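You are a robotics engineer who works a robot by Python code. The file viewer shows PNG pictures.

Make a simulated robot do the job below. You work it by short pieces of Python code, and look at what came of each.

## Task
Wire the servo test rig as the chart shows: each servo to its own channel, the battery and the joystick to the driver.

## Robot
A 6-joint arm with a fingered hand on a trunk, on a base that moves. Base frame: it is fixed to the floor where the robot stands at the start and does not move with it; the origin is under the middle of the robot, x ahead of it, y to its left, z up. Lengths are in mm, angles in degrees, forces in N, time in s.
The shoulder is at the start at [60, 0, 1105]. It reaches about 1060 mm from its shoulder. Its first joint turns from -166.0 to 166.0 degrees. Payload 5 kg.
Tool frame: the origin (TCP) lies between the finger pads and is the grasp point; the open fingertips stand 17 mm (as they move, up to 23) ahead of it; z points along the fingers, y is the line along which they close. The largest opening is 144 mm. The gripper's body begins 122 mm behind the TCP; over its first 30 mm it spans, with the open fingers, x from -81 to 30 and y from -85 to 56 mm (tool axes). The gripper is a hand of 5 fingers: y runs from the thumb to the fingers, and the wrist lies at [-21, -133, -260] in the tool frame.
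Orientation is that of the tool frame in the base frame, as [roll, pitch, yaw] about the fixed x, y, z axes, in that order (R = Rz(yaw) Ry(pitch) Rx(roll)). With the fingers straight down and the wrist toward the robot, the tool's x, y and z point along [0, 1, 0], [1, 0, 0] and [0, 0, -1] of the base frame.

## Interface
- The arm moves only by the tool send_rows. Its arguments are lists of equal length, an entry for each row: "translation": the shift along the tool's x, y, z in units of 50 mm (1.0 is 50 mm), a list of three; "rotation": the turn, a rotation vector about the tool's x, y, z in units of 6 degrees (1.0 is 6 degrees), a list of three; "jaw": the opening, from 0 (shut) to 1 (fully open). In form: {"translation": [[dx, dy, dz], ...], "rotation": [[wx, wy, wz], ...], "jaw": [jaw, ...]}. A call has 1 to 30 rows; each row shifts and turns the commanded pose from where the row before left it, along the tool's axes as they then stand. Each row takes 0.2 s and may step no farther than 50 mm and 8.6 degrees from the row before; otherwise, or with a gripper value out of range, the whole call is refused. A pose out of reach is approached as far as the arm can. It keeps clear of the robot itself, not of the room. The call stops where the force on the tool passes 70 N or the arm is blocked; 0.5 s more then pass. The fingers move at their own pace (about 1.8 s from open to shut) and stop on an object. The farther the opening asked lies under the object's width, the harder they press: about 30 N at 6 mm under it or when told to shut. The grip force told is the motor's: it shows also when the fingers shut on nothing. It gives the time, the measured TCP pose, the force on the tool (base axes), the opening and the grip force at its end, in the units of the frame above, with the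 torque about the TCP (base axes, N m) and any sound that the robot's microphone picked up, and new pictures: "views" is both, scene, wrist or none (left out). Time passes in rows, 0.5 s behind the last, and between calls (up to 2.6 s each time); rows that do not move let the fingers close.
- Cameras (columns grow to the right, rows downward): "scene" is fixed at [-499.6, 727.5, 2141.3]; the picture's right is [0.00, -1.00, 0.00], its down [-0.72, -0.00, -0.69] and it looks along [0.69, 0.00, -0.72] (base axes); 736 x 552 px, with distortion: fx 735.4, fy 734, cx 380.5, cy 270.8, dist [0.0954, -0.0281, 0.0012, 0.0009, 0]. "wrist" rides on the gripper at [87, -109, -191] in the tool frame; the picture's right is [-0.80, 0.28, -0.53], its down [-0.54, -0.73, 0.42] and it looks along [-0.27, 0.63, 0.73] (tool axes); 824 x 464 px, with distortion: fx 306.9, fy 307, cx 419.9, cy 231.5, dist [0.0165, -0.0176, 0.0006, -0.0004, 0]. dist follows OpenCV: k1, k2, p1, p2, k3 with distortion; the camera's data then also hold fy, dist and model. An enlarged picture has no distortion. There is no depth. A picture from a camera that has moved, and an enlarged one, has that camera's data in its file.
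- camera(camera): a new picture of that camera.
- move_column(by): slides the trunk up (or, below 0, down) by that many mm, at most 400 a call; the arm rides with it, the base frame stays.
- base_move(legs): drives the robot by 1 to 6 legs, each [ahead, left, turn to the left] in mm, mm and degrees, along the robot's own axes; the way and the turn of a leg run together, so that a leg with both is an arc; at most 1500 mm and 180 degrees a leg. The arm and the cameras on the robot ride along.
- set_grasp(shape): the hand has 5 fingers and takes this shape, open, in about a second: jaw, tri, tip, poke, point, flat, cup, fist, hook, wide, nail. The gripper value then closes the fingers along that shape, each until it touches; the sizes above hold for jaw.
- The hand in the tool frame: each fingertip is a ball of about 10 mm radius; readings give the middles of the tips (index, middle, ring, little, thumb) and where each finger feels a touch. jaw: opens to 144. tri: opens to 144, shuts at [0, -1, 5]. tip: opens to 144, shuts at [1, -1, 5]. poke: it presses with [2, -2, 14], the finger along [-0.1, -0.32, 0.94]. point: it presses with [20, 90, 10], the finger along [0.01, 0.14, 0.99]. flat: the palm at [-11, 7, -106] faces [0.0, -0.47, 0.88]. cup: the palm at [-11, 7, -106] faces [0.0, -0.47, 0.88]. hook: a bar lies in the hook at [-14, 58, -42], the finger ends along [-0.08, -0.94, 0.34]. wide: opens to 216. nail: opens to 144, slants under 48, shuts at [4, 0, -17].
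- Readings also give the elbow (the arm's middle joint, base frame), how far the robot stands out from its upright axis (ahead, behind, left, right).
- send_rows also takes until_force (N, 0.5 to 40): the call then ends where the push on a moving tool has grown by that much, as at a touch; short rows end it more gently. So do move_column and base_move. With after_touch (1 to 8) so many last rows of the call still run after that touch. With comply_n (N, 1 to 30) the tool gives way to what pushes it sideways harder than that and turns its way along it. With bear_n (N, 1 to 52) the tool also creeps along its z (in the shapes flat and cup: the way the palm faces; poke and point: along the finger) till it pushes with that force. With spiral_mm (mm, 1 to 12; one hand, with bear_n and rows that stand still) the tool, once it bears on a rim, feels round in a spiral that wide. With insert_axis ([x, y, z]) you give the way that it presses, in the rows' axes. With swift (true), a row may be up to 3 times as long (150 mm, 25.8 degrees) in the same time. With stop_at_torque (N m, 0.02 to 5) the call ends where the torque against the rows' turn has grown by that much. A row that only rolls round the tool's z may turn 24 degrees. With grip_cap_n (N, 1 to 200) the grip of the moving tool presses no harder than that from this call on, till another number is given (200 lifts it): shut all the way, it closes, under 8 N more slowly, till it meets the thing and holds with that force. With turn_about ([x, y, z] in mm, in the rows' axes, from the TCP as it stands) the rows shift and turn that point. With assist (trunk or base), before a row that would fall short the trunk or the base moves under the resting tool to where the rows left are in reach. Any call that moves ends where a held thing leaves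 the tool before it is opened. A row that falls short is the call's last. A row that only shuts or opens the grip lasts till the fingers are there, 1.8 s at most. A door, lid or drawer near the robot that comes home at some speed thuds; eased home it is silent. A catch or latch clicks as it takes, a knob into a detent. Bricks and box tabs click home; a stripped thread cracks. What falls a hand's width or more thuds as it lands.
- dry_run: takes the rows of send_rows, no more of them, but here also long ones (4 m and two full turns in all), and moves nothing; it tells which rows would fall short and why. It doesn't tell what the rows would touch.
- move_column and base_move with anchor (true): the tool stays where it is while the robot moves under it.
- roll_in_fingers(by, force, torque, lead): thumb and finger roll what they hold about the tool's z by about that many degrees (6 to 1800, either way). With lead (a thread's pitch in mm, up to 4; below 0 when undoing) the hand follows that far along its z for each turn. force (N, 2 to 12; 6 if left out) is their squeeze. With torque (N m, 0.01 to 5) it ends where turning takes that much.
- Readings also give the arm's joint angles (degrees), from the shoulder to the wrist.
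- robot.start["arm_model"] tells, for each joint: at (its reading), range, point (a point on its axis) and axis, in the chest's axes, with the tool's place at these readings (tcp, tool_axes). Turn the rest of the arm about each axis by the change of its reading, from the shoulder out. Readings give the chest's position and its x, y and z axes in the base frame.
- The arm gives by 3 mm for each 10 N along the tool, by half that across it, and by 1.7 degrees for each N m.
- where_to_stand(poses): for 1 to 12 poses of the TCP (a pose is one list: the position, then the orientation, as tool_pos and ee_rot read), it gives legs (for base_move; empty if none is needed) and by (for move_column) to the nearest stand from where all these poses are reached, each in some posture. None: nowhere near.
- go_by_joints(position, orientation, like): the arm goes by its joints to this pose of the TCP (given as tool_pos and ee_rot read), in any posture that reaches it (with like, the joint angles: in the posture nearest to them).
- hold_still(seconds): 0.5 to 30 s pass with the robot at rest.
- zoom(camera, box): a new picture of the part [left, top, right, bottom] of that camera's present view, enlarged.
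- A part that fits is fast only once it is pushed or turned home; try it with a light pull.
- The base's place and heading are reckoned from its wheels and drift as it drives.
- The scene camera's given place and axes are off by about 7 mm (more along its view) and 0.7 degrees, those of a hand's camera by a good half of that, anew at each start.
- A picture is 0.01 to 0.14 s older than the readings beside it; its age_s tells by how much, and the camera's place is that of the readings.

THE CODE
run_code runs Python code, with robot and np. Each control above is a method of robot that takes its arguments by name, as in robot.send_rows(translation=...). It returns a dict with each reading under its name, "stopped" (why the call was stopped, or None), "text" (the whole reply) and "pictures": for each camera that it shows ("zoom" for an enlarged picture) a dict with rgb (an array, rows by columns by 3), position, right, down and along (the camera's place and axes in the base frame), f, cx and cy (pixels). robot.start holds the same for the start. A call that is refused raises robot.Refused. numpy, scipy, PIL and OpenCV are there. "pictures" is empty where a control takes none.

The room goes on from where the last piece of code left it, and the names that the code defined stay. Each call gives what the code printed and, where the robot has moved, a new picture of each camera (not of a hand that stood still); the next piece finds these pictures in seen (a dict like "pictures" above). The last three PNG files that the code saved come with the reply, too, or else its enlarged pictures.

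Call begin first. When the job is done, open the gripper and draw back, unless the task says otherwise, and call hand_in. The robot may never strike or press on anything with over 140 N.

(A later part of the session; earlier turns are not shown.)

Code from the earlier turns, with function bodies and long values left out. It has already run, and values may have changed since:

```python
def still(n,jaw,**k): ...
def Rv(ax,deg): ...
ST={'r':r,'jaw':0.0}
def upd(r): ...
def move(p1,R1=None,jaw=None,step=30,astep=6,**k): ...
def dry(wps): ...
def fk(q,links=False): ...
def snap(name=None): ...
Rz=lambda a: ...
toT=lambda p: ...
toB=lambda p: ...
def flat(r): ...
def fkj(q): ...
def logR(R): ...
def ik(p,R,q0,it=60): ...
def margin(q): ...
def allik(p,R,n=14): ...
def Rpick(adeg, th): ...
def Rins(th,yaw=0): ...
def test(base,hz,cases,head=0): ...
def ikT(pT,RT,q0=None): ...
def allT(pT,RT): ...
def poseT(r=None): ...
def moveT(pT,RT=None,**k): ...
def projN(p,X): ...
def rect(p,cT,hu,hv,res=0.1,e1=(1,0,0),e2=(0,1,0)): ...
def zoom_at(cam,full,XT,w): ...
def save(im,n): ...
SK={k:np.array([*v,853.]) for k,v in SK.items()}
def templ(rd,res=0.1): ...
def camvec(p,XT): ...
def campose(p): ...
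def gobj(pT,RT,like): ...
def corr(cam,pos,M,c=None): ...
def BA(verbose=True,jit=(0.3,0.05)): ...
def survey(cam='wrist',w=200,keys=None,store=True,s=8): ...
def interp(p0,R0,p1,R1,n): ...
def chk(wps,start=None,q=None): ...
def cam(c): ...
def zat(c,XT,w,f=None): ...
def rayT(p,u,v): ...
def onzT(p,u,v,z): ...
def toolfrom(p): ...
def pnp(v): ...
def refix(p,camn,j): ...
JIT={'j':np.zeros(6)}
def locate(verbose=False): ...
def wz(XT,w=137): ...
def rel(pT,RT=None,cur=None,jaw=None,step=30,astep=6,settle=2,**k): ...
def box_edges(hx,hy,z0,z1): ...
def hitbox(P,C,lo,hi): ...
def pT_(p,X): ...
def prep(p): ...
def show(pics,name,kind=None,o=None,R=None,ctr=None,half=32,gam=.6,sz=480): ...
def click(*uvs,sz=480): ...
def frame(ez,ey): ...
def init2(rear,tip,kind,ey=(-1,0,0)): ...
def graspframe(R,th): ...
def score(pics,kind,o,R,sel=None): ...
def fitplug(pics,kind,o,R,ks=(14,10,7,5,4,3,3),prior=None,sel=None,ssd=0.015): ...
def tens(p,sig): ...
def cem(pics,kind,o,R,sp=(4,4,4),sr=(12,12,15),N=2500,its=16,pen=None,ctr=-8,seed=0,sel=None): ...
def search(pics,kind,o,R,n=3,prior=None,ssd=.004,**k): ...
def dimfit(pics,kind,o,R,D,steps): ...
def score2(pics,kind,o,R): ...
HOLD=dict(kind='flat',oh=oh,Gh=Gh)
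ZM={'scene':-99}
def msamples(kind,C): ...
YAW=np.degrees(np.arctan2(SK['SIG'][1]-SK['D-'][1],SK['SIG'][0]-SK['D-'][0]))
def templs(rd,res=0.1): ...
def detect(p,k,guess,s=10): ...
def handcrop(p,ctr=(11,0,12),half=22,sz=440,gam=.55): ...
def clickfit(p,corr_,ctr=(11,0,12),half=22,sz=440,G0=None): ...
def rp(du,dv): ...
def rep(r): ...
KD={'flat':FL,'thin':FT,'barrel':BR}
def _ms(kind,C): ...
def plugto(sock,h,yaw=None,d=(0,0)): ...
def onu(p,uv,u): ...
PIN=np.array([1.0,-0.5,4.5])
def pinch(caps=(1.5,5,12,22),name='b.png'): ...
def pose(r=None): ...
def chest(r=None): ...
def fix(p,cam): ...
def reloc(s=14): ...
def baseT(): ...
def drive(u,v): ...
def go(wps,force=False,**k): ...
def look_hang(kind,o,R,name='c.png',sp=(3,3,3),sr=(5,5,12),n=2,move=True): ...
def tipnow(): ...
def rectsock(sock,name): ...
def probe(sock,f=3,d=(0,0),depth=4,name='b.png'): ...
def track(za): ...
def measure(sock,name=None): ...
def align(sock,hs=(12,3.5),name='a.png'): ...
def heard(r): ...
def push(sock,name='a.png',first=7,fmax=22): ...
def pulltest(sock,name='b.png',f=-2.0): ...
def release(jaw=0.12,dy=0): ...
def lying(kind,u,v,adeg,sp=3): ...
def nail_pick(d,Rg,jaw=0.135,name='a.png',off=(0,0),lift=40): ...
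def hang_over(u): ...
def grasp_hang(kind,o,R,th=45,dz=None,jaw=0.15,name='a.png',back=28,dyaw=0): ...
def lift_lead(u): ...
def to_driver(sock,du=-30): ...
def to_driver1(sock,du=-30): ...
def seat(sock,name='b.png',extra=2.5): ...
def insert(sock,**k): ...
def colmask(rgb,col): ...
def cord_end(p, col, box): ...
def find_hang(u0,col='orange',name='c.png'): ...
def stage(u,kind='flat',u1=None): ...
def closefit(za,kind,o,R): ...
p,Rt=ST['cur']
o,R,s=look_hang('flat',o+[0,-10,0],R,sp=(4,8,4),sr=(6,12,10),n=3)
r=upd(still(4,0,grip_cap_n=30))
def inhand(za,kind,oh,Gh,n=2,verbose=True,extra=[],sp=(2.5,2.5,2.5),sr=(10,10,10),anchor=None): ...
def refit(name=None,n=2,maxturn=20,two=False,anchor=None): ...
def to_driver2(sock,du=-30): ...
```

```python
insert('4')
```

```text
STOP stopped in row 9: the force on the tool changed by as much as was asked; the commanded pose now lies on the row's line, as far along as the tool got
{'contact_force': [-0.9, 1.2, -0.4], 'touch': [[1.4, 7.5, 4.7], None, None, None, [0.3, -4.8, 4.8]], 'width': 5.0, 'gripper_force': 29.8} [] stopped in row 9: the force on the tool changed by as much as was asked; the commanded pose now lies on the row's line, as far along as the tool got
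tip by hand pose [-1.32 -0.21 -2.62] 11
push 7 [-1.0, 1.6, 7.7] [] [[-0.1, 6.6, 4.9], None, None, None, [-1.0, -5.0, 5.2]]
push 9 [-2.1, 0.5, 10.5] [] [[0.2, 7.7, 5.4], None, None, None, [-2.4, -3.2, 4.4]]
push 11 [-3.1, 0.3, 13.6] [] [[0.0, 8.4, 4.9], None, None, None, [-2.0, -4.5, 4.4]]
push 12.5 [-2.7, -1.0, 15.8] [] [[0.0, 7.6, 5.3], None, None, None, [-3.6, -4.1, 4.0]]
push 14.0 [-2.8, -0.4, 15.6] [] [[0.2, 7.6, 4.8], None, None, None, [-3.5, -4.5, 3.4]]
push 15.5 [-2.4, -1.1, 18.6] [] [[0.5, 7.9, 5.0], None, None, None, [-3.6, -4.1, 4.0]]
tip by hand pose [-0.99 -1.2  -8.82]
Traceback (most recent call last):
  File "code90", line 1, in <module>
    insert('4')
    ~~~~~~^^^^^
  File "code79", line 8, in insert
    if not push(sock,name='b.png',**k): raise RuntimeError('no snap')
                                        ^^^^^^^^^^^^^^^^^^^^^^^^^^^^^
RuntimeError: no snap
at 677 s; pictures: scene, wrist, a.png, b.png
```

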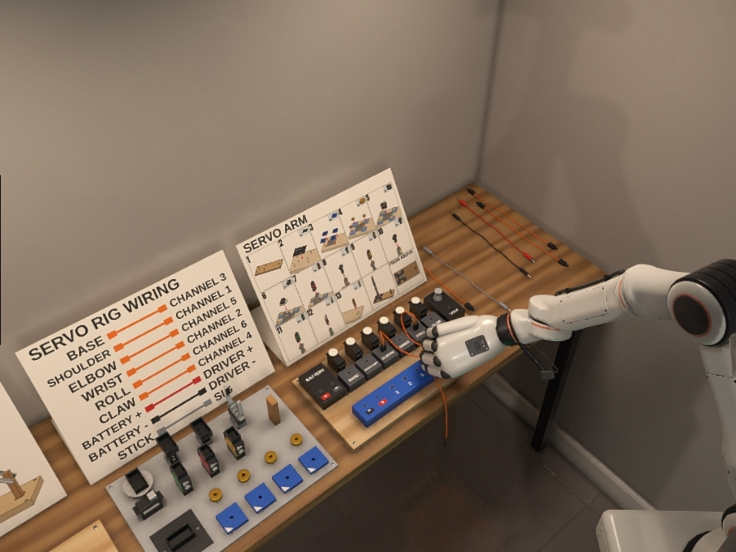

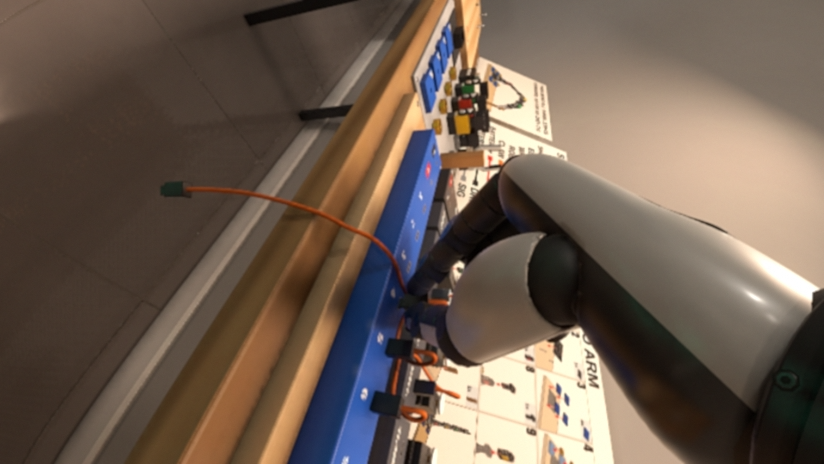

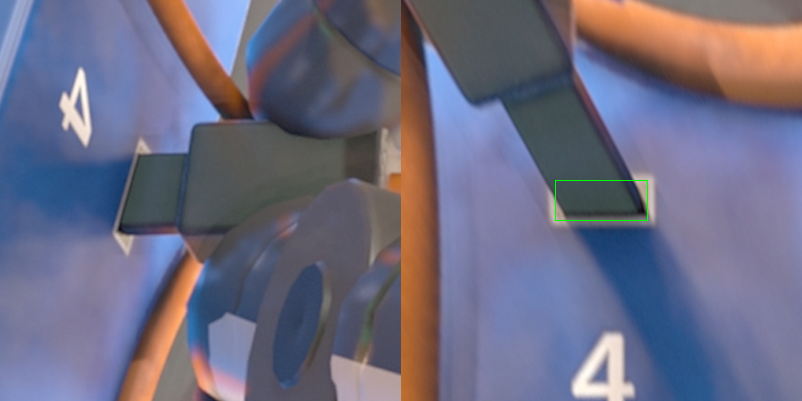

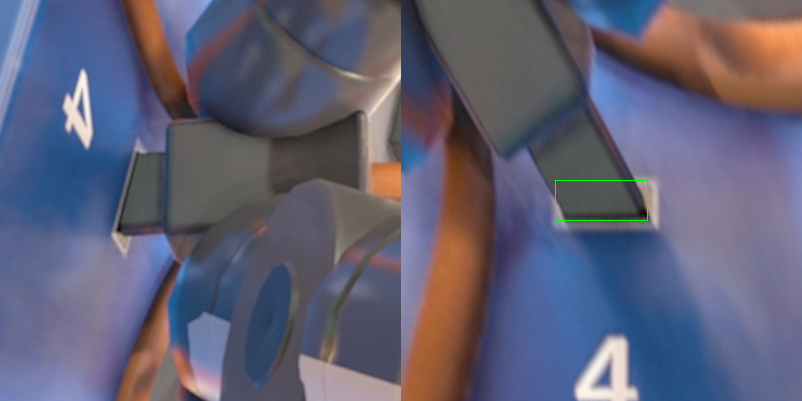

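```python
p,R=ST['cur']
r=rel(p+[0,0,6.5],R,step=1,settle=3);rep(r);print(r.get('mean force'))
p,R=locate(True);za=wz(SK['4']+[0,0,8],137)
def insock(sock,za,kind,h=4,yaw=0,name='a.png',sr=(8,8,5)):
    L=KD[kind]['l'];R0=Rz(YAW+yaw)@frame([0,0,-1],[-1,0,0]);o0=SK[sock]+[0,0,h];ZM['held']=True
    def pr(oo,Rr):
        t=(SK[sock][2]-oo[2])/Rr[2,2];x=oo+t*Rr[:,2]-SK[sock]
        return np.r_[x[:2]/.4,np.degrees(logR(R0.T@Rr))/[12,8,3]]
    pen=lambda os,Rs:(((os+((SK[sock][2]-os[:,2])/Rs[:,2,2])[:,None]*Rs[:,:,2]-SK[sock])[:,:2]/.8)**2).sum(1)
    o,R,s=search([za],kind,o0,R0,n=2,sp=(1,1,2),sr=sr,prior=pr,pen=pen,sel=lambda P:P[:,2]<max(.5,h-2))
    print('in socket: shoulder',o-SK[sock],'axis',R[:,2],'score %.2f'%s);show([za],name,kind,o,R,half=22,sz=440);ZM['held']=False
    return o,R
o1,R1=insock('4',za,'flat');print('pinch in plug',R1.T@(p+R@PIN-o1))
```

```text
{'contact_force': [-1.9, -0.4, 6.7], 'touch': [[0.7, 6.4, 5.4], None, None, None, [-3.4, -4.0, 3.8]], 'width': 4.5, 'gripper_force': 29.9} [] None
[-2.03, 0.09, 7.25]
locate 10 [-165.18  761.25  882.8 ] reading [-167.23  761.29  881.8 ]
in socket: shoulder [-0.72  0.34  3.19] axis [ 0.14 -0.13 -0.98] score 0.92
pinch in plug [ 2.35 -1.12 -9.88]
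at 679 s; pictures: scene, wrist, a.png
```

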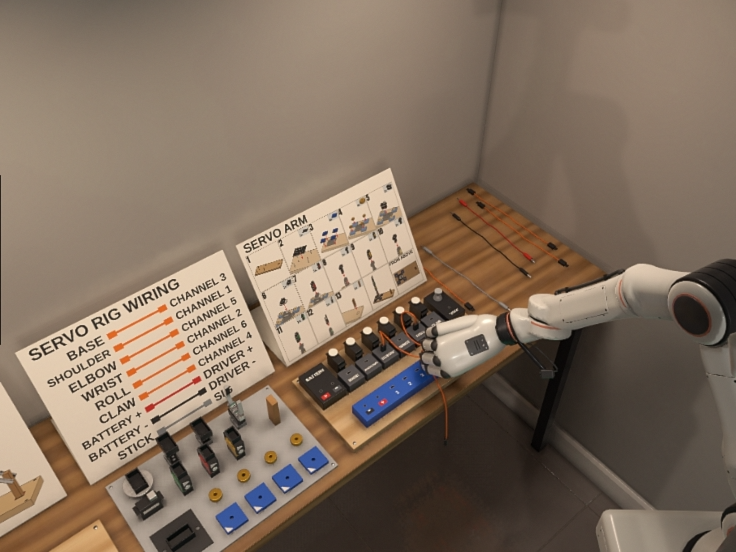

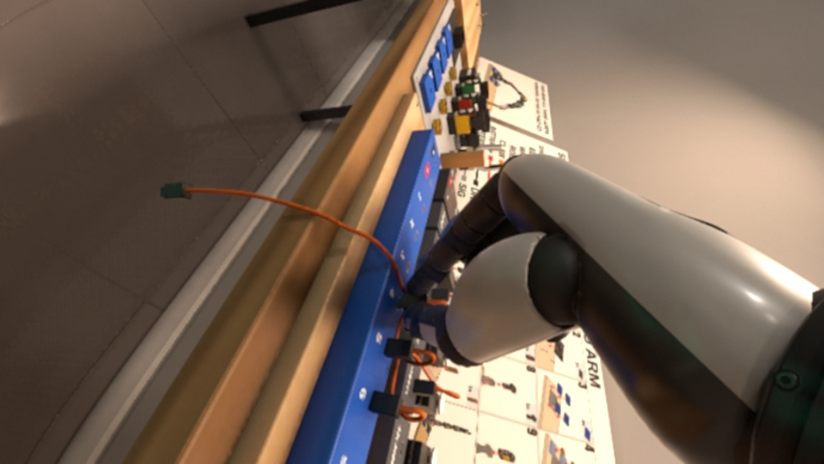

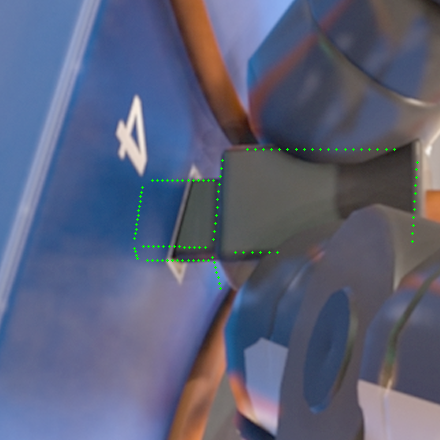

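```python
p,R=ST['cur']
r=rel(p+[1.2,-0.6,4.2],R,step=1,settle=3);rep(r);print(r.get('mean force'))
ST['jaw']=0.11;r=upd(still(5,0.11));rep(r)
p,R=locate(True);za=wz(SK['4']+[0,0,8],137)
o1,R1=insock('4',za,'flat');print('pinch in plug',R1.T@(p+R@PIN-o1))
```

```text
{'contact_force': [-1.1, 1.6, 1.0], 'touch': [[0.7, 7.6, 6.1], None, None, None, [-3.3, -3.5, 4.1]], 'width': 4.4, 'gripper_force': 29.8} [] None
[-1.93, 2.17, 0.44]
{'contact_force': [-1.5, 0.8, 0.3], 'touch': [None, None, None, None, [-3.0, -32.0, 3.3]], 'width': 17.1, 'gripper_force': 0.1} [] None
locate 8 [-164.43  759.99  883.84] reading [-164.76  760.05  882.6 ]
in socket: shoulder [0.09 0.03 4.14] axis [ 0.03  0.03 -1.  ] score 0.99
pinch in plug [  1.74   0.19 -10.31]
at 683 s; pictures: scene, wrist, a.png
```

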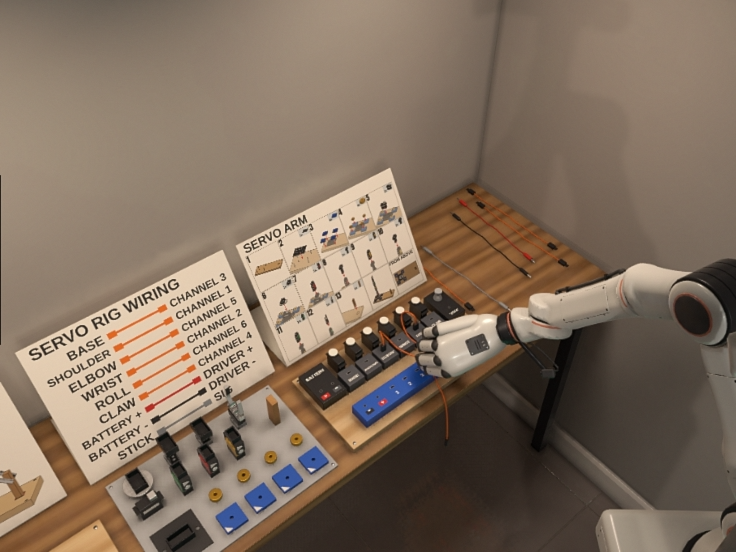

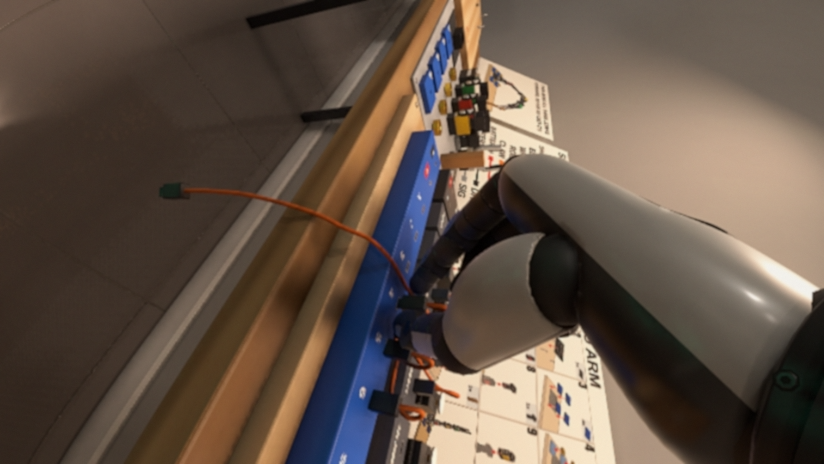

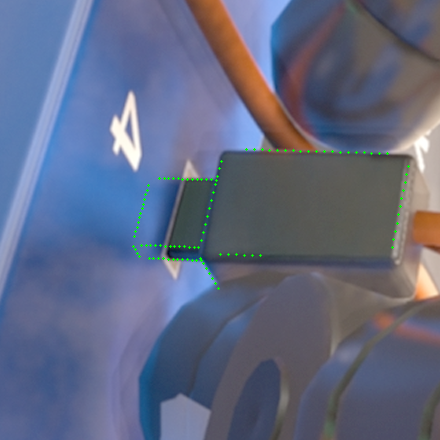

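```python
def regrip(sock,o1,R1,dz=15.5):
    p,R=ST['cur'];t=o1-dz*R1[:,2]-R@PIN
    rel(t,R,step=1.5,settle=2);ST['jaw']=0
    for cap in (1.5,5,12,22,30): r=upd(still(2,0,grip_cap_n=cap))
    rep(r);p,R=locate();za=wz(SK[sock]+[0,0,8],137)
    o2,R2=insock(sock,za,HOLD['kind'],h=o1[2]-SK[sock][2],yaw=HOLD['yaw']);print('pinch in plug',R2.T@(p+R@PIN-o2))
    HOLD.update(oh=R.T@(o2-p),Gh=R.T@R2)
regrip('4',o1,R1)
if push('4',name='b.png',first=5): seat('4','c.png')
```

```text
{'contact_force': [-2.5, -1.1, -0.1], 'touch': [[-0.3, 7.1, 6.2], None, None, None, [-1.8, -5.5, 5.3]], 'width': 0.1, 'gripper_force': 29.8} [] None
in socket: shoulder [-0.57  0.88  5.13] axis [ 0.07 -0.17 -0.98] score 0.96
pinch in plug [  3.34  -0.86 -12.91]
push 5 [-3.4, -1.2, 4.8] [] [[0.1, 6.9, 6.5], None, None, None, [-3.3, -5.2, 5.3]]
push 7 [-3.7, -0.8, 6.5] [] [[0.4, 7.4, 5.9], None, None, None, [-3.5, -3.5, 5.7]]
push 9 [-3.6, 0.3, 7.9] [] [[0.1, 7.5, 5.9], None, None, None, [-4.4, -4.4, 4.7]]
push 10.5 [-4.4, -0.8, 10.9] [] [[-0.6, 7.4, 6.1], None, None, None, [-4.2, -3.6, 5.5]]
push 12.0 [-3.8, -0.5, 11.5] [] [[-0.8, 8.0, 6.1], None, None, None, [-4.4, -4.6, 4.9]]
push 13.5 [-4.8, -0.2, 12.8] [] [[-0.9, 7.8, 6.4], None, None, None, [-4.4, -4.1, 5.0]]
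tip by hand pose [-1.98  0.92 -7.47]
at 695 s; pictures: scene, wrist, a.png, b.png
```

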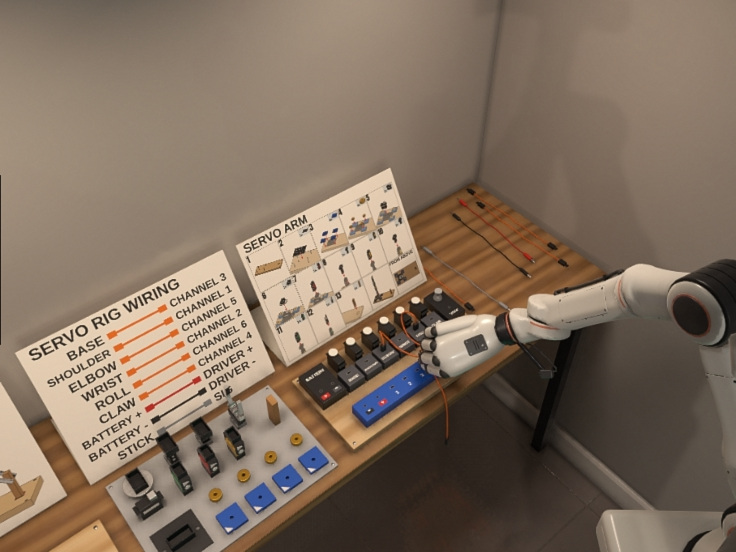

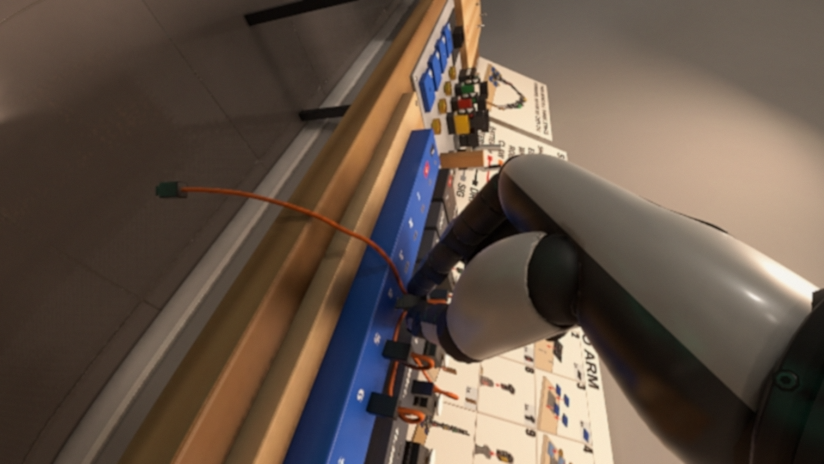

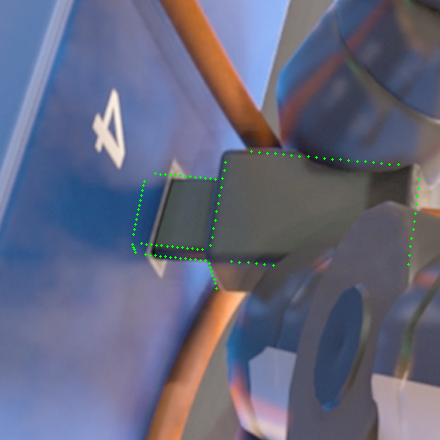

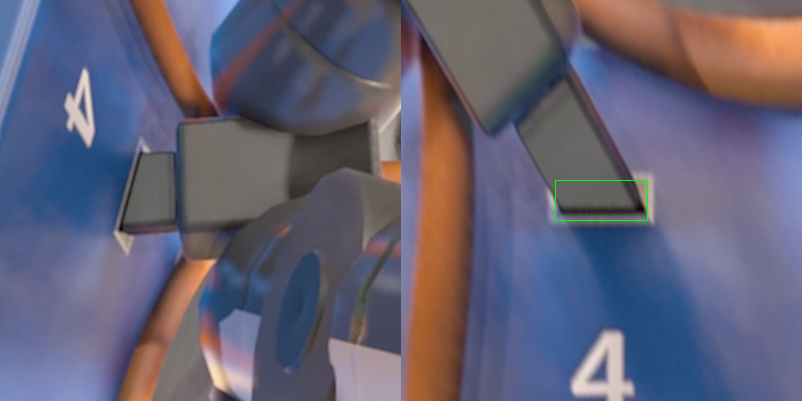

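```python
p,R=ST['cur']
r=rel(p+[0,0,3.5],R,step=1,settle=2);rep(r)
r=upd(still(4,0,grip_cap_n=6));rep(r);print(r.get('mean force'),r['fingertips'][0],r['fingertips'][4])
p,R=locate(True);za=wz(SK['4']+[0,0,8],137)
o1,R1=insock('4',za,'flat',sr=(12,14,8));print('pinch in plug',R1.T@(p+R@PIN-o1),p+R@PIN-SK['4'])
rectsock('4','b.png')
```

```text
{'contact_force': [-4.5, 1.1, 8.1], 'touch': [[-1.0, 8.5, 6.2], None, None, None, [-5.3, -4.3, 4.4]], 'width': 0.0, 'gripper_force': 30.4} [] None
{'contact_force': [-3.4, -1.3, 9.0], 'touch': [[0.1, 7.7, 6.0], None, None, None, [-2.9, -3.9, 5.0]], 'width': 0.1, 'gripper_force': 6.3} [] None
[-3.96, -0.28, 9.18] [0.9, 15.0, 6.5] [-6.0, -12.2, 4.3]
locate 8 [-166.19  763.44  884.13] reading [-165.65  763.23  883.1 ]
in socket: shoulder [-0.9   0.68  4.28] axis [ 0.21 -0.14 -0.97] score 0.96
pinch in plug [  0.73  -0.86 -10.45] [-2.27  1.44 14.67]
at 698 s; pictures: scene, wrist, a.png, b.png
```

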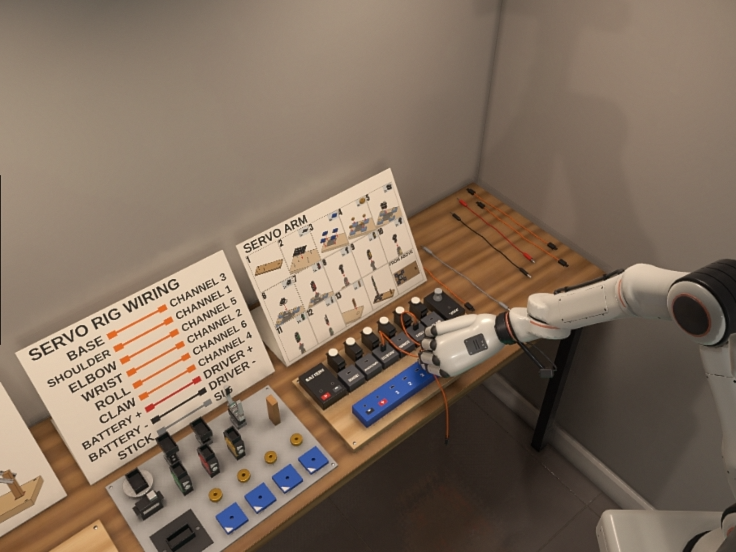

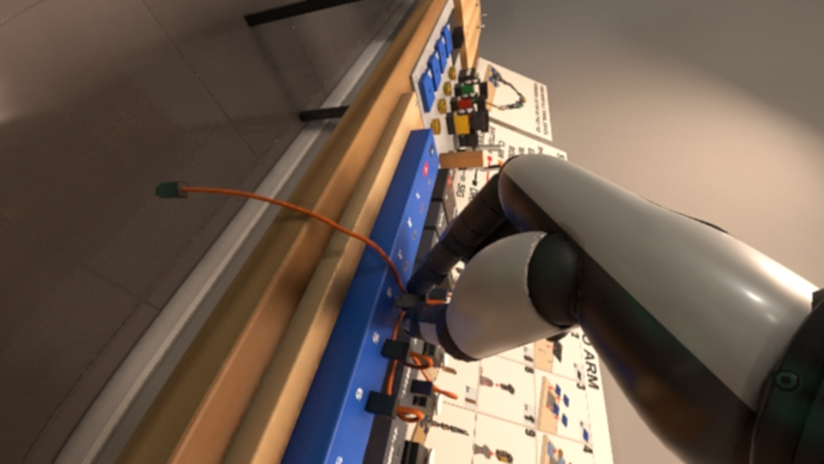

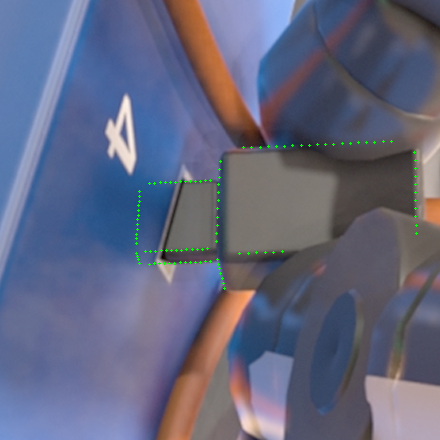

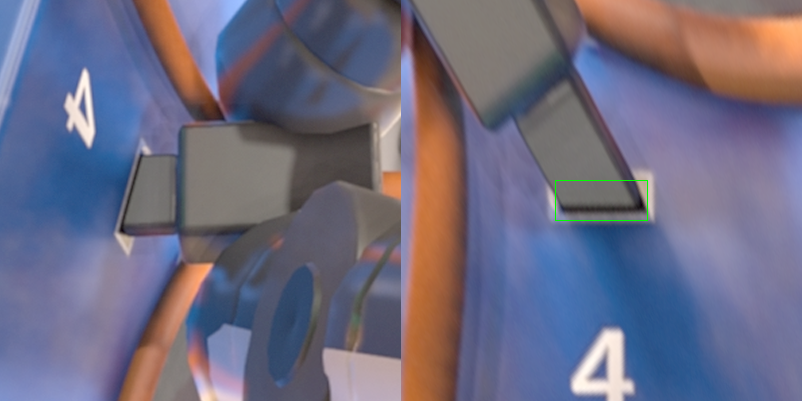

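```python
for i in range(6):
    fz=ST['r']['mean force'][2]
    if fz<1.5: break
    p,R=ST['cur'];r=rel(p+[0.3,0,min(3,fz*.45)],R,step=1,settle=3);print(r['mean force'],r['width'],r.get('touch'),r['fingertips'][4])
p,R=locate(True);za=wz(SK['4']+[0,0,8],137)
o1,R1=insock('4',za,'flat',sr=(12,14,8));print('pinch in plug',R1.T@(p+R@PIN-o1),p+R@PIN-SK['4'])
save(wz(SK['4']+[15,0,8],170)['rgb'],'b.png')
```

```text
[-0.79, -0.08, 4.37] 0.1 [[-1.5, 7.5, 6.8], None, None, None, [-1.8, -5.6, 5.0]] [-4.3, -13.4, 5.1]
[-0.18, -0.64, 2.75] 0.1 [[0.6, 6.9, 6.6], None, None, None, [-1.2, -5.4, 5.6]] [-3.2, -14.4, 4.0]
[-0.26, -0.39, 2.32] 0.1 [[-0.7, 6.9, 7.0], None, None, None, [-1.9, -4.9, 6.4]] [-3.2, -14.4, 4.0]
[0.23, 0.28, 1.65] 0.1 [[1.2, 6.9, 7.2], None, None, None, [-1.9, -4.8, 6.3]] [-3.2, -14.4, 4.0]
[-0.61, 0.2, 1.58] 0.1 [[1.0, 7.8, 7.1], None, None, None, [-1.2, -5.2, 6.1]] [-1.6, -14.1, 5.3]
[-1.25, -0.69, 0.09] 0.1 [[0.6, 6.2, 7.1], None, None, None, [-0.7, -5.0, 5.0]] [-1.6, -14.1, 5.3]
locate 10 [-163.18  763.57  886.36] reading [-163.01  763.78  885.  ]
in socket: shoulder [0.14 0.65 4.2 ] axis [-0.   -0.11 -0.99] score 0.96
pinch in plug [  0.49  -0.61 -12.71] [ 0.76  1.54 16.89]
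at 705 s; pictures: scene, wrist, a.png, b.png
```

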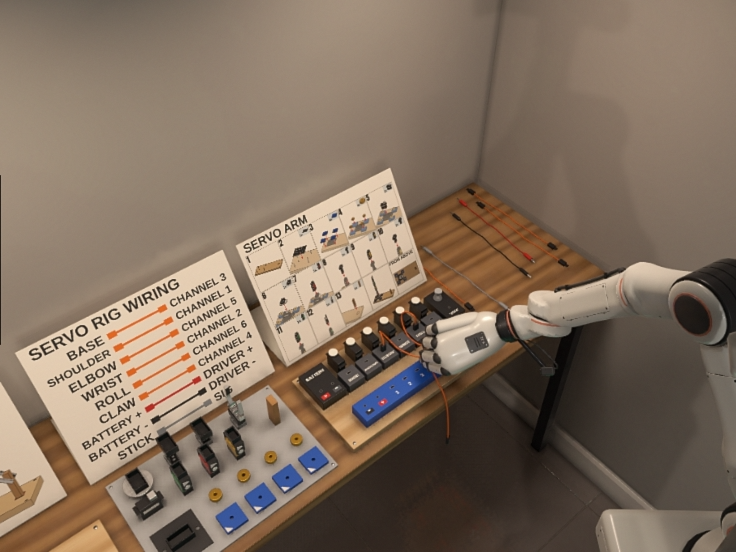

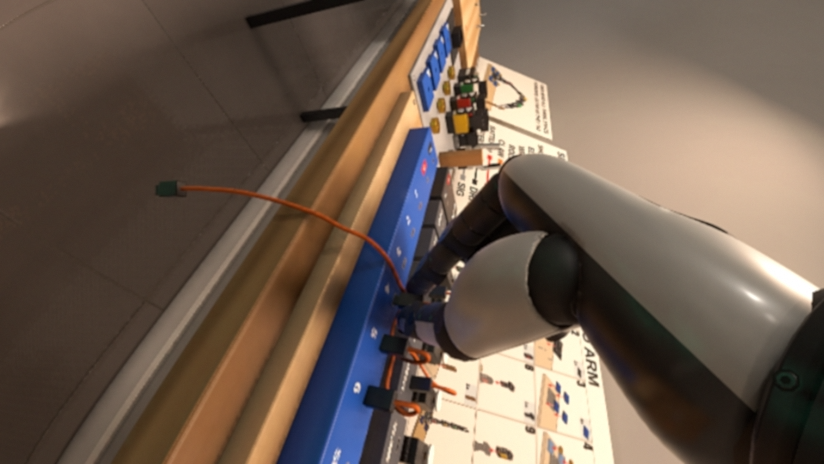

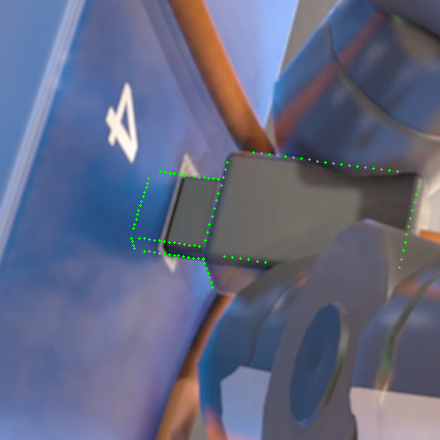

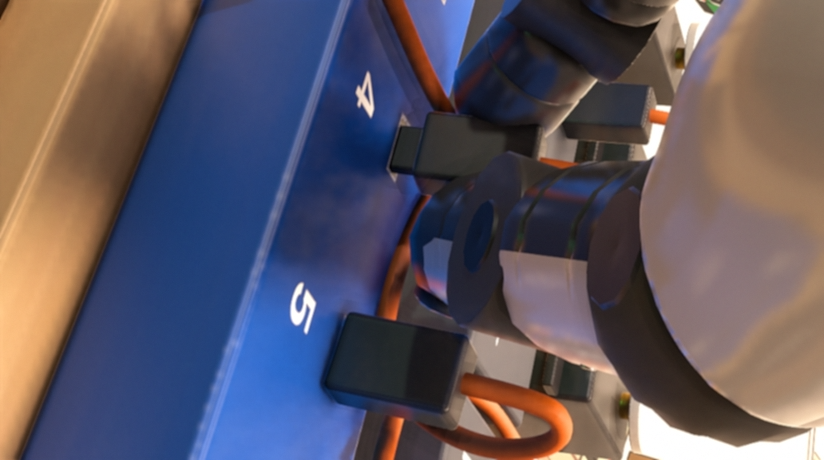

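```python
p,R=ST['cur']
rel(p+[-1.2,-0.8,0],R,step=1,settle=1)
release(jaw=0.115,dy=1.0)
go([([-120,690,990],Rins(25))],step=15,astep=4);locate(True)
c=SK['4']+[12,8,8]
za=wz(c,137);zb=zat('scene',c,45)
show([za,zb],'a.png',ctr=c,half=40,sz=560)
o1,R1=insock('4',za,'flat',name='b.png')
show([za,zb],'a.png',ctr=c,half=40,sz=560)
```

```text
{'contact_force': [-1.2, 0.0, 0.4], 'touch': [None, None, None, None, [-0.7, -34.1, 1.1]], 'width': 18.5, 'gripper_force': 0.2} [] None
locate 8 [-120.93  688.71  990.46] reading [-121.18  689.32  990.3 ]
in socket: shoulder [-0.14  0.37  4.48] axis [ 0.04 -0.06 -1.  ] score 0.97
at 715 s; pictures: scene, wrist, b.png, a.png
```

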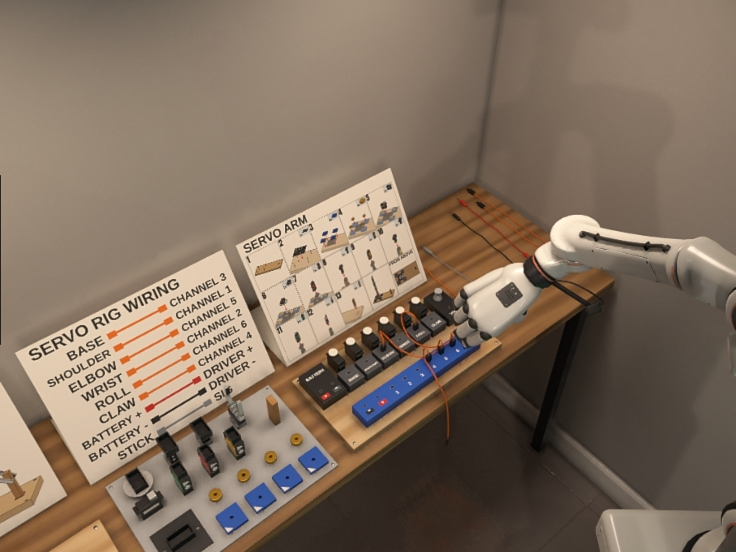

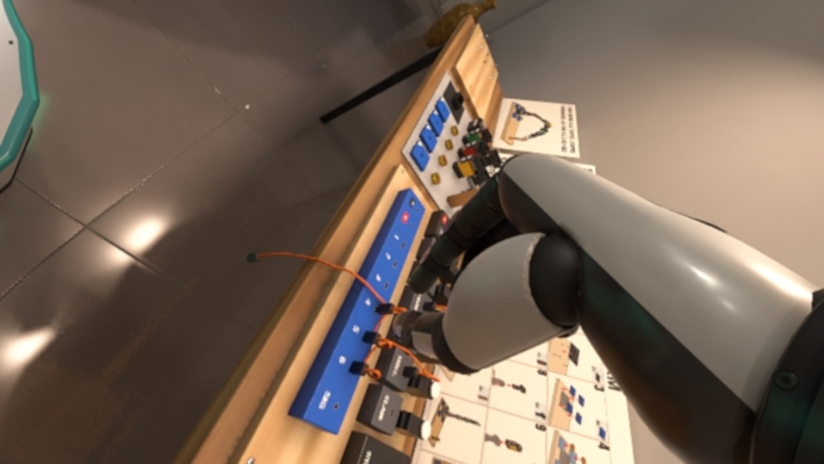

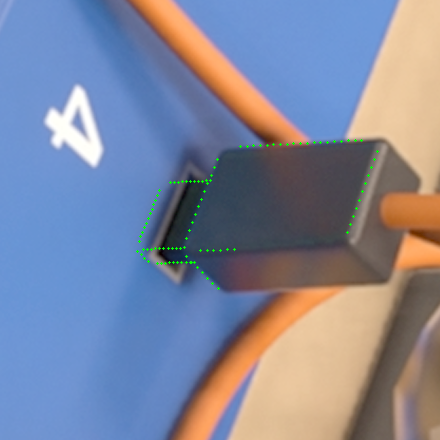

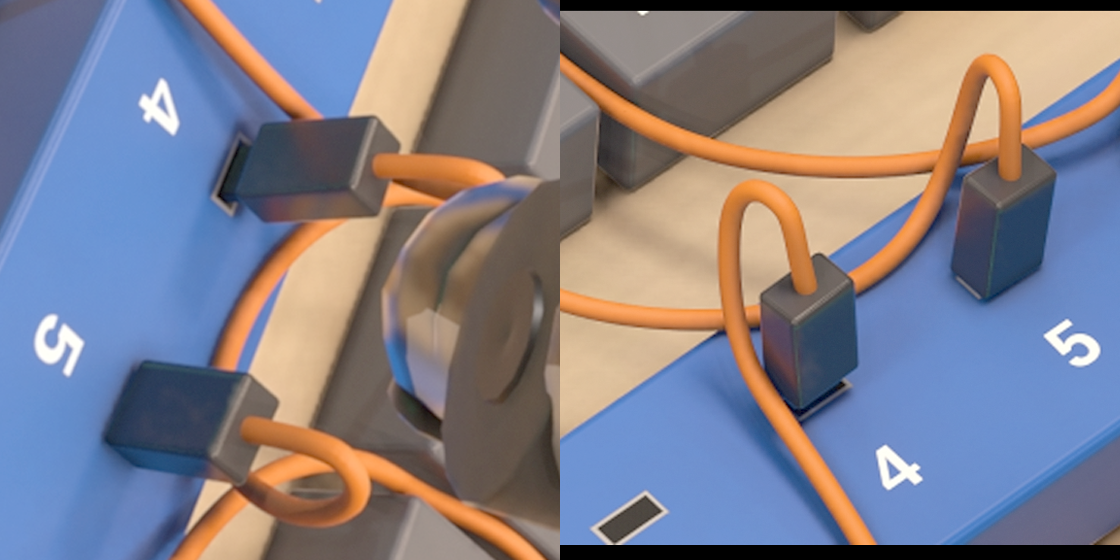

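```python
poly=np.array([(700,320),(760,317),(856,280),(885,262),(910,236),(935,195),(950,150)],float)
pp=np.vstack([np.linspace(a,b,20) for a,b in zip(poly[:-1],poly[1:])])
for w in [(310,232),(285,252),(262,280),(240,320),(226,360)]:
    res=[click(w,q,sz=560) for q in pp];x,e=min(res,key=lambda t:t[1][0]);print(x-SK['4'],e)
o1,R1=fitplug([za,zb],'flat',o1,R1,ks=(4,3,2),sel=lambda P:P[:,2]<1);print(o1-SK['4'],R1[:,2])
o5,R5=fitplug([za,zb],'flat',SK['5'],Rz(YAW)@frame([0,0,-1],[-1,0,0]),ks=(6,4,3,2),sel=lambda P:P[:,2]<0);print('plug 5',o5-SK['5'],R5[:,2])
```

```text
[-1.1  17.78 -0.01] [0.01, 0.01]
[ 3.21 15.77 -1.17] [0.01, 0.01]
[ 6.24 18.08 -5.87] [0.01, 0.01]
[16.03 11.53 -0.11] [0.01, 0.01]
[23.01  9.51  2.37] [0.01, 0.01]
[-0.25  0.32  4.23] [ 0.05 -0.08 -1.  ]
plug 5 [ 0.68 -0.39 -0.03] [-0.05 -0.06 -1.  ]
at 715 s; pictures: none, as the robot has not moved
```

```python
def regrip(sock,o1,R1,dz=15.5,th=45,yaw=-6,roll=5,jaw=0.115,du=-0.5):
    Rg=Rz(YAW+HOLD['yaw']+yaw)@Rv([0,1,0],-roll)@Rins(th);t=o1-dz*R1[:,2]-Rg@PIN+[du,0,0]
    b=-Rg[:,2].copy();b[2]=0;b/=np.linalg.norm(b)
    go([(t+45*b+[0,0,45],Rg)],jaw=jaw,step=15,astep=4);locate()
    go([(t+16*b+[0,0,8],Rg)],step=6,until_force=3);locate()
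    r=rel(t,Rg,step=1.5,settle=3,until_force=3);rep(r)
    p,R=locate();e=t-p;print('left over',e)
    if np.linalg.norm(e)>.6: rel(t,Rg,step=1,settle=3);p,R=locate();print('left over',t-p)
    za=wz(SK[sock]+[0,0,8],137)
    o2,R2=insock(sock,za,HOLD['kind'],h=o1[2]-SK[sock][2],yaw=HOLD['yaw'],name='a.png');print('pinch in plug',R2.T@(p+R@PIN-o2))
def close_in(sock,h,caps=(1.5,5,12,22,30)):
    ST['jaw']=0
    for cap in caps: r=upd(still(2,0,grip_cap_n=cap));print(cap,r['width'],r['contact_force'],r.get('touch'))
    p,R=locate();za=wz(SK[sock]+[0,0,8],137)
    o2,R2=insock(sock,za,HOLD['kind'],h=h,yaw=HOLD['yaw'],name='b.png');print('pinch in plug',R2.T@(p+R@PIN-o2))
    HOLD.update(oh=R.T@(o2-p),Gh=R.T@R2)
regrip('4',o1,R1);close_in('4',4.2,caps=(1.5,5,12,20))
```

```text
{'contact_force': [0.3, -0.3, -0.2], 'touch': None, 'width': 17.8, 'gripper_force': 0.1} [] None
left over [ 1.4  -0.2   0.42]
left over [-0.26 -0.19  0.57]
in socket: shoulder [-0.24  0.08  4.41] axis [ 0.05 -0.02 -1.  ] score 1.00
pinch in plug [ -1.34   0.22 -14.78]
1.5 3.1 [-0.3, -0.2, 0.7] [[0.1, 7.7, 6.8], None, None, None, [0.9, -5.7, 4.4]]
5 1.2 [-0.9, -0.2, 1.0] [[1.2, 6.9, 6.9], None, None, None, [1.3, -5.0, 5.0]]
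12 0.7 [-1.2, 0.9, 0.8] [[0.8, 7.1, 7.1], None, None, None, [1.3, -4.9, 5.3]]
20 0.0 [-1.7, 0.6, 0.0] [[0.1, 6.7, 7.6], None, None, None, [-0.5, -5.1, 4.7]]
in socket: shoulder [-0.98  0.59  4.59] axis [ 0.18 -0.12 -0.98] score 0.96
pinch in plug [  1.43  -1.38 -14.53]
at 727 s; pictures: scene, wrist, a.png, b.png
```

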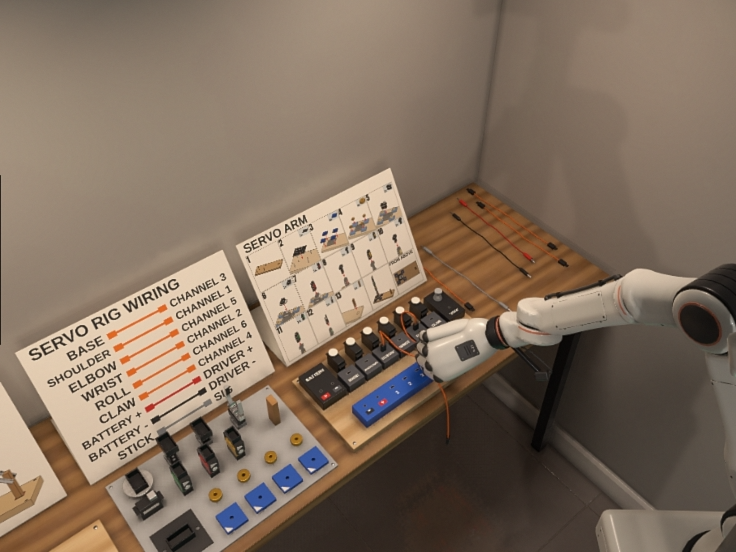

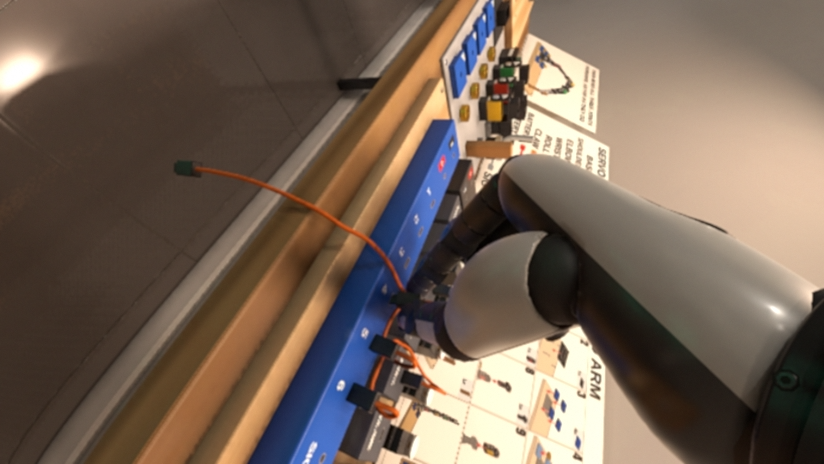

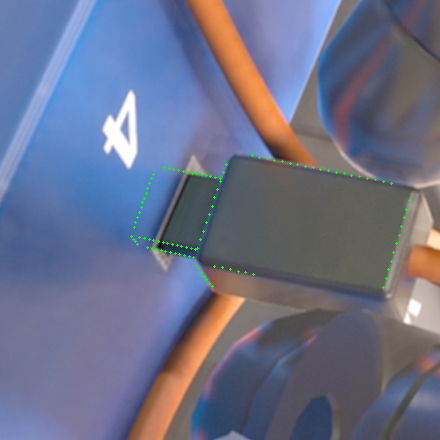

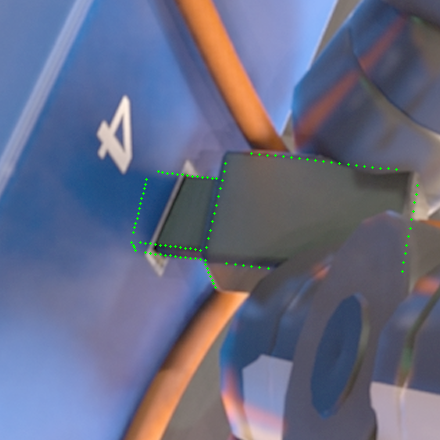

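```python
def state(sock,h,name='a.png'):
    p,R=locate();za=wz(SK[sock]+[0,0,8],137)
    o2,R2=insock(sock,za,HOLD['kind'],h=h,yaw=HOLD['yaw'],name=name);d=R2.T@(p+R@PIN-o2);r=ST['r']
    F=toT(r.get('mean force') or r['contact_force'])
    print('   pinch in plug',d,'F(u,v,w)',F,'idx',r['fingertips'][0],'th',r['fingertips'][4],'w',r['width'],heard(r))
    return o2,R2,d
def upright(sock,o2,R2,d,gain=.8,dz=0):
    p,R=ST['cur'];H=(o2[2]-SK[sock][2])-d[2]+2
    return rel(p+[gain*H*R2[0,2],gain*H*R2[1,2],dz],R,step=.7,settle=3,until_force=12)
r=upd(still(2,0,grip_cap_n=30))
o2,R2,d=state('4',4.4)
for i in range(2):
    upright('4',o2,R2,d);o2,R2,d=state('4',o2[2]-SK['4'][2])
    if np.hypot(*R2[:2,2])<.06: break
```

```text
in socket: shoulder [-1.18  0.72  4.13] axis [ 0.21 -0.2  -0.96] score 0.96
   pinch in plug [  2.84  -2.15 -14.54] F(u,v,w) [-2.11 -1.27  0.24] idx [1.3, 14.2, 6.7] th [-0.9, -11.6, 5.2] w 0.0 []
in socket: shoulder [-0.77 -0.1   4.98] axis [ 0.08  0.01 -1.  ] score 0.92
   pinch in plug [  0.69  -1.58 -14.9 ] F(u,v,w) [-4.68  2.02 -0.16] idx [0.8, 13.5, 7.7] th [-0.9, -11.6, 5.2] w 0.0 []
in socket: shoulder [-0.46 -0.26  5.41] axis [ 0.03  0.05 -1.  ] score 0.89
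   pinch in plug [  0.05  -1.46 -14.69] F(u,v,w) [-5.6   1.94 -0.29] idx [1.0, 15.2, 7.2] th [0.3, -11.7, 5.0] w 0.0 []
at 731 s; pictures: scene, wrist, a.png
```

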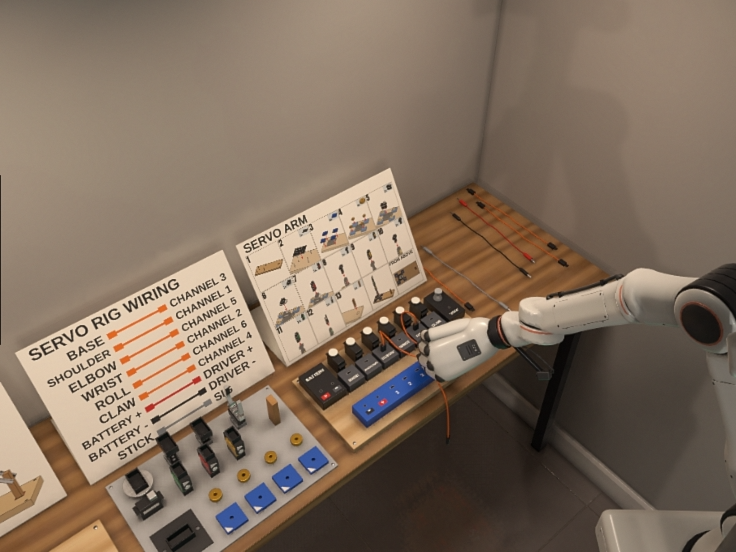

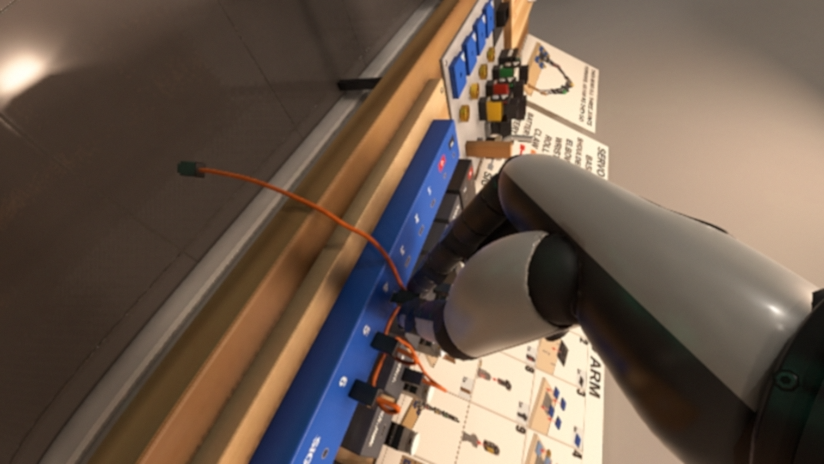

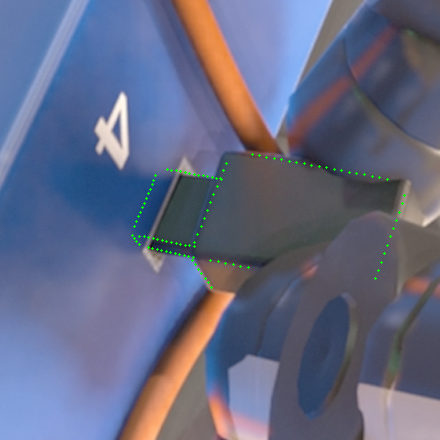

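```python
def turnhand(ax,deg,dp=(0,0,0)):
    p,R=ST['cur'];c=p+R@PIN;Rn=Rv(ax,deg)@R
    return rel(c+dp-Rn@PIN,Rn,step=1,astep=1.5,settle=3,until_force=10)
for i in range(3):
    turnhand([0,1,0],4,dp=(0,0.3,-0.5));o2,R2,d=state('4',o2[2]-SK['4'][2])
    if abs(toT(ST['r']['mean force'])[0])<1.5: break
```

```text
in socket: shoulder [-0.12  0.04  5.28] axis [-0.01  0.01 -1.  ] score 0.92
   pinch in plug [  0.6   -1.8  -14.95] F(u,v,w) [-4.88  0.82  0.01] idx [1.0, 15.2, 7.2] th [0.3, -11.7, 5.0] w 0.0 []
in socket: shoulder [-0.26  0.72  4.42] axis [ 0.04 -0.16 -0.99] score 0.96
   pinch in plug [  3.88  -3.05 -14.86] F(u,v,w) [-2.74  1.32  0.02] idx [0.5, 13.8, 6.9] th [-1.1, -12.5, 4.9] w 0.0 []
in socket: shoulder [-0.15  0.79  4.44] axis [ 0.02 -0.17 -0.98] score 0.96
   pinch in plug [  3.71  -3.   -14.19] F(u,v,w) [-0.65  0.43  3.04] idx [0.5, 13.8, 6.9] th [-1.4, -10.5, 4.1] w 0.0 []
at 736 s; pictures: scene, wrist, a.png
```

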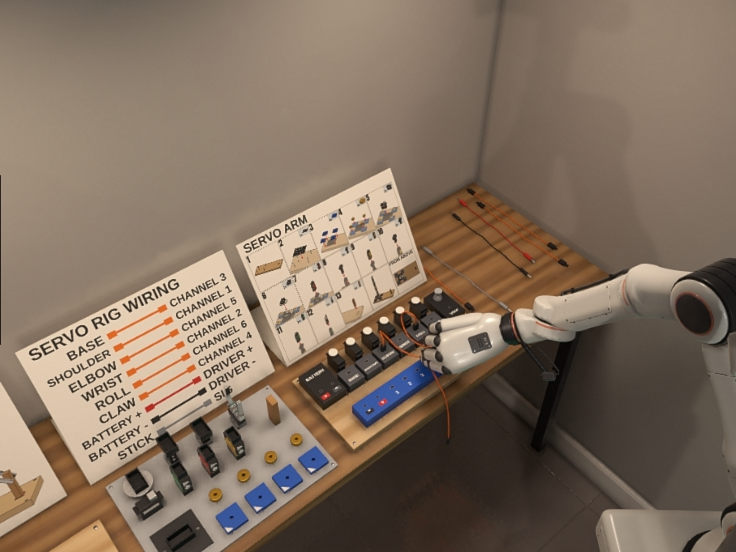

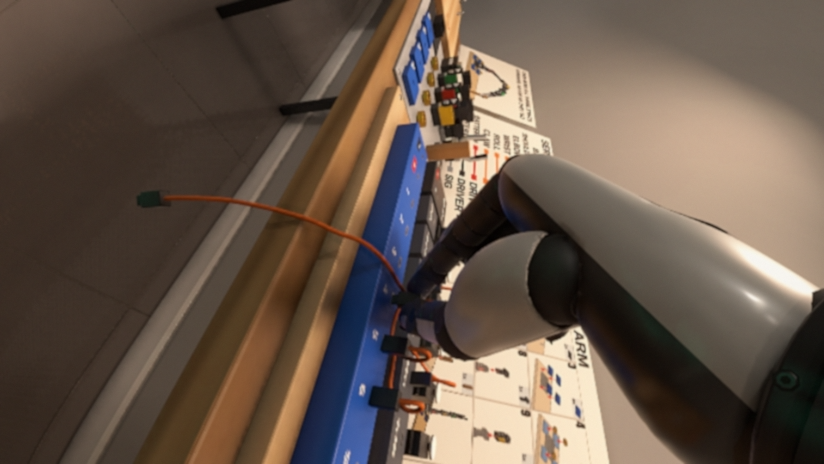

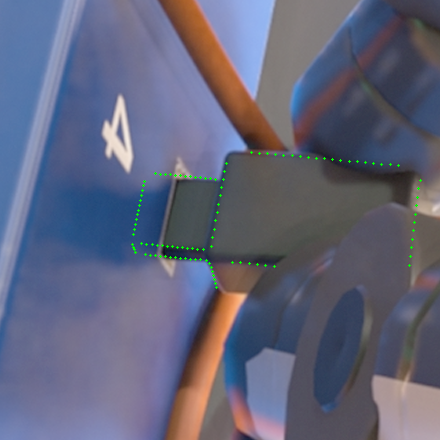

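```python
def push2(sock,steps=(3,2,2,2,1.5,1.5),h=4.4,fmax=17):
    for dd in steps:
        p,R=ST['cur'];r=rel(p+[0,0,-dd],R,step=.7,settle=0,until_force=10);hd=heard(r)
        o2,R2,d=state(sock,h);h=o2[2]-SK[sock][2]
        if hd: return True
        if r['fingertips'][4][0]<-4.2 or r['contact_force'][2]>fmax: return False
    return False
print(push2('4'))
```

```text
in socket: shoulder [-0.02  0.87  4.56] axis [ 0.01 -0.18 -0.98] score 0.97
   pinch in plug [  3.29  -2.81 -13.72] F(u,v,w) [-0.99 -0.74  6.  ] idx [0.5, 13.8, 6.9] th [-1.4, -10.5, 4.1] w 0.0 []
in socket: shoulder [0.08 0.68 4.4 ] axis [-0.01 -0.14 -0.99] score 0.97
   pinch in plug [  2.35  -2.36 -13.15] F(u,v,w) [-2.18 -0.92 10.9 ] idx [0.8, 14.5, 7.1] th [-3.3, -10.9, 4.1] w 0.0 []
in socket: shoulder [0.04 0.42 4.42] axis [-0.03 -0.11 -0.99] score 0.97
   pinch in plug [  1.29  -1.67 -12.57] F(u,v,w) [-2.25 -0.22 10.8 ] idx [0.8, 14.5, 7.1] th [-3.3, -10.9, 4.1] w 0.0 []
in socket: shoulder [0.14 0.37 4.05] axis [-0.05 -0.1  -0.99] score 0.97
   pinch in plug [  0.98  -1.54 -12.17] F(u,v,w) [-2.85 -1.42 13.5 ] idx [0.8, 14.5, 7.1] th [-3.3, -10.9, 4.1] w 0.0 []
in socket: shoulder [-0.12 -0.04  0.34] axis [-0.09 -0.08 -0.99] score 0.89
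   pinch in plug [  0.89  -1.55 -12.77] F(u,v,w) [-3.13 -1.44 10.3 ] idx [0.8, 14.5, 7.1] th [-3.3, -10.9, 4.1] w 0.0 ['heard: snap']
True
at 741 s; pictures: scene, wrist, a.png
```

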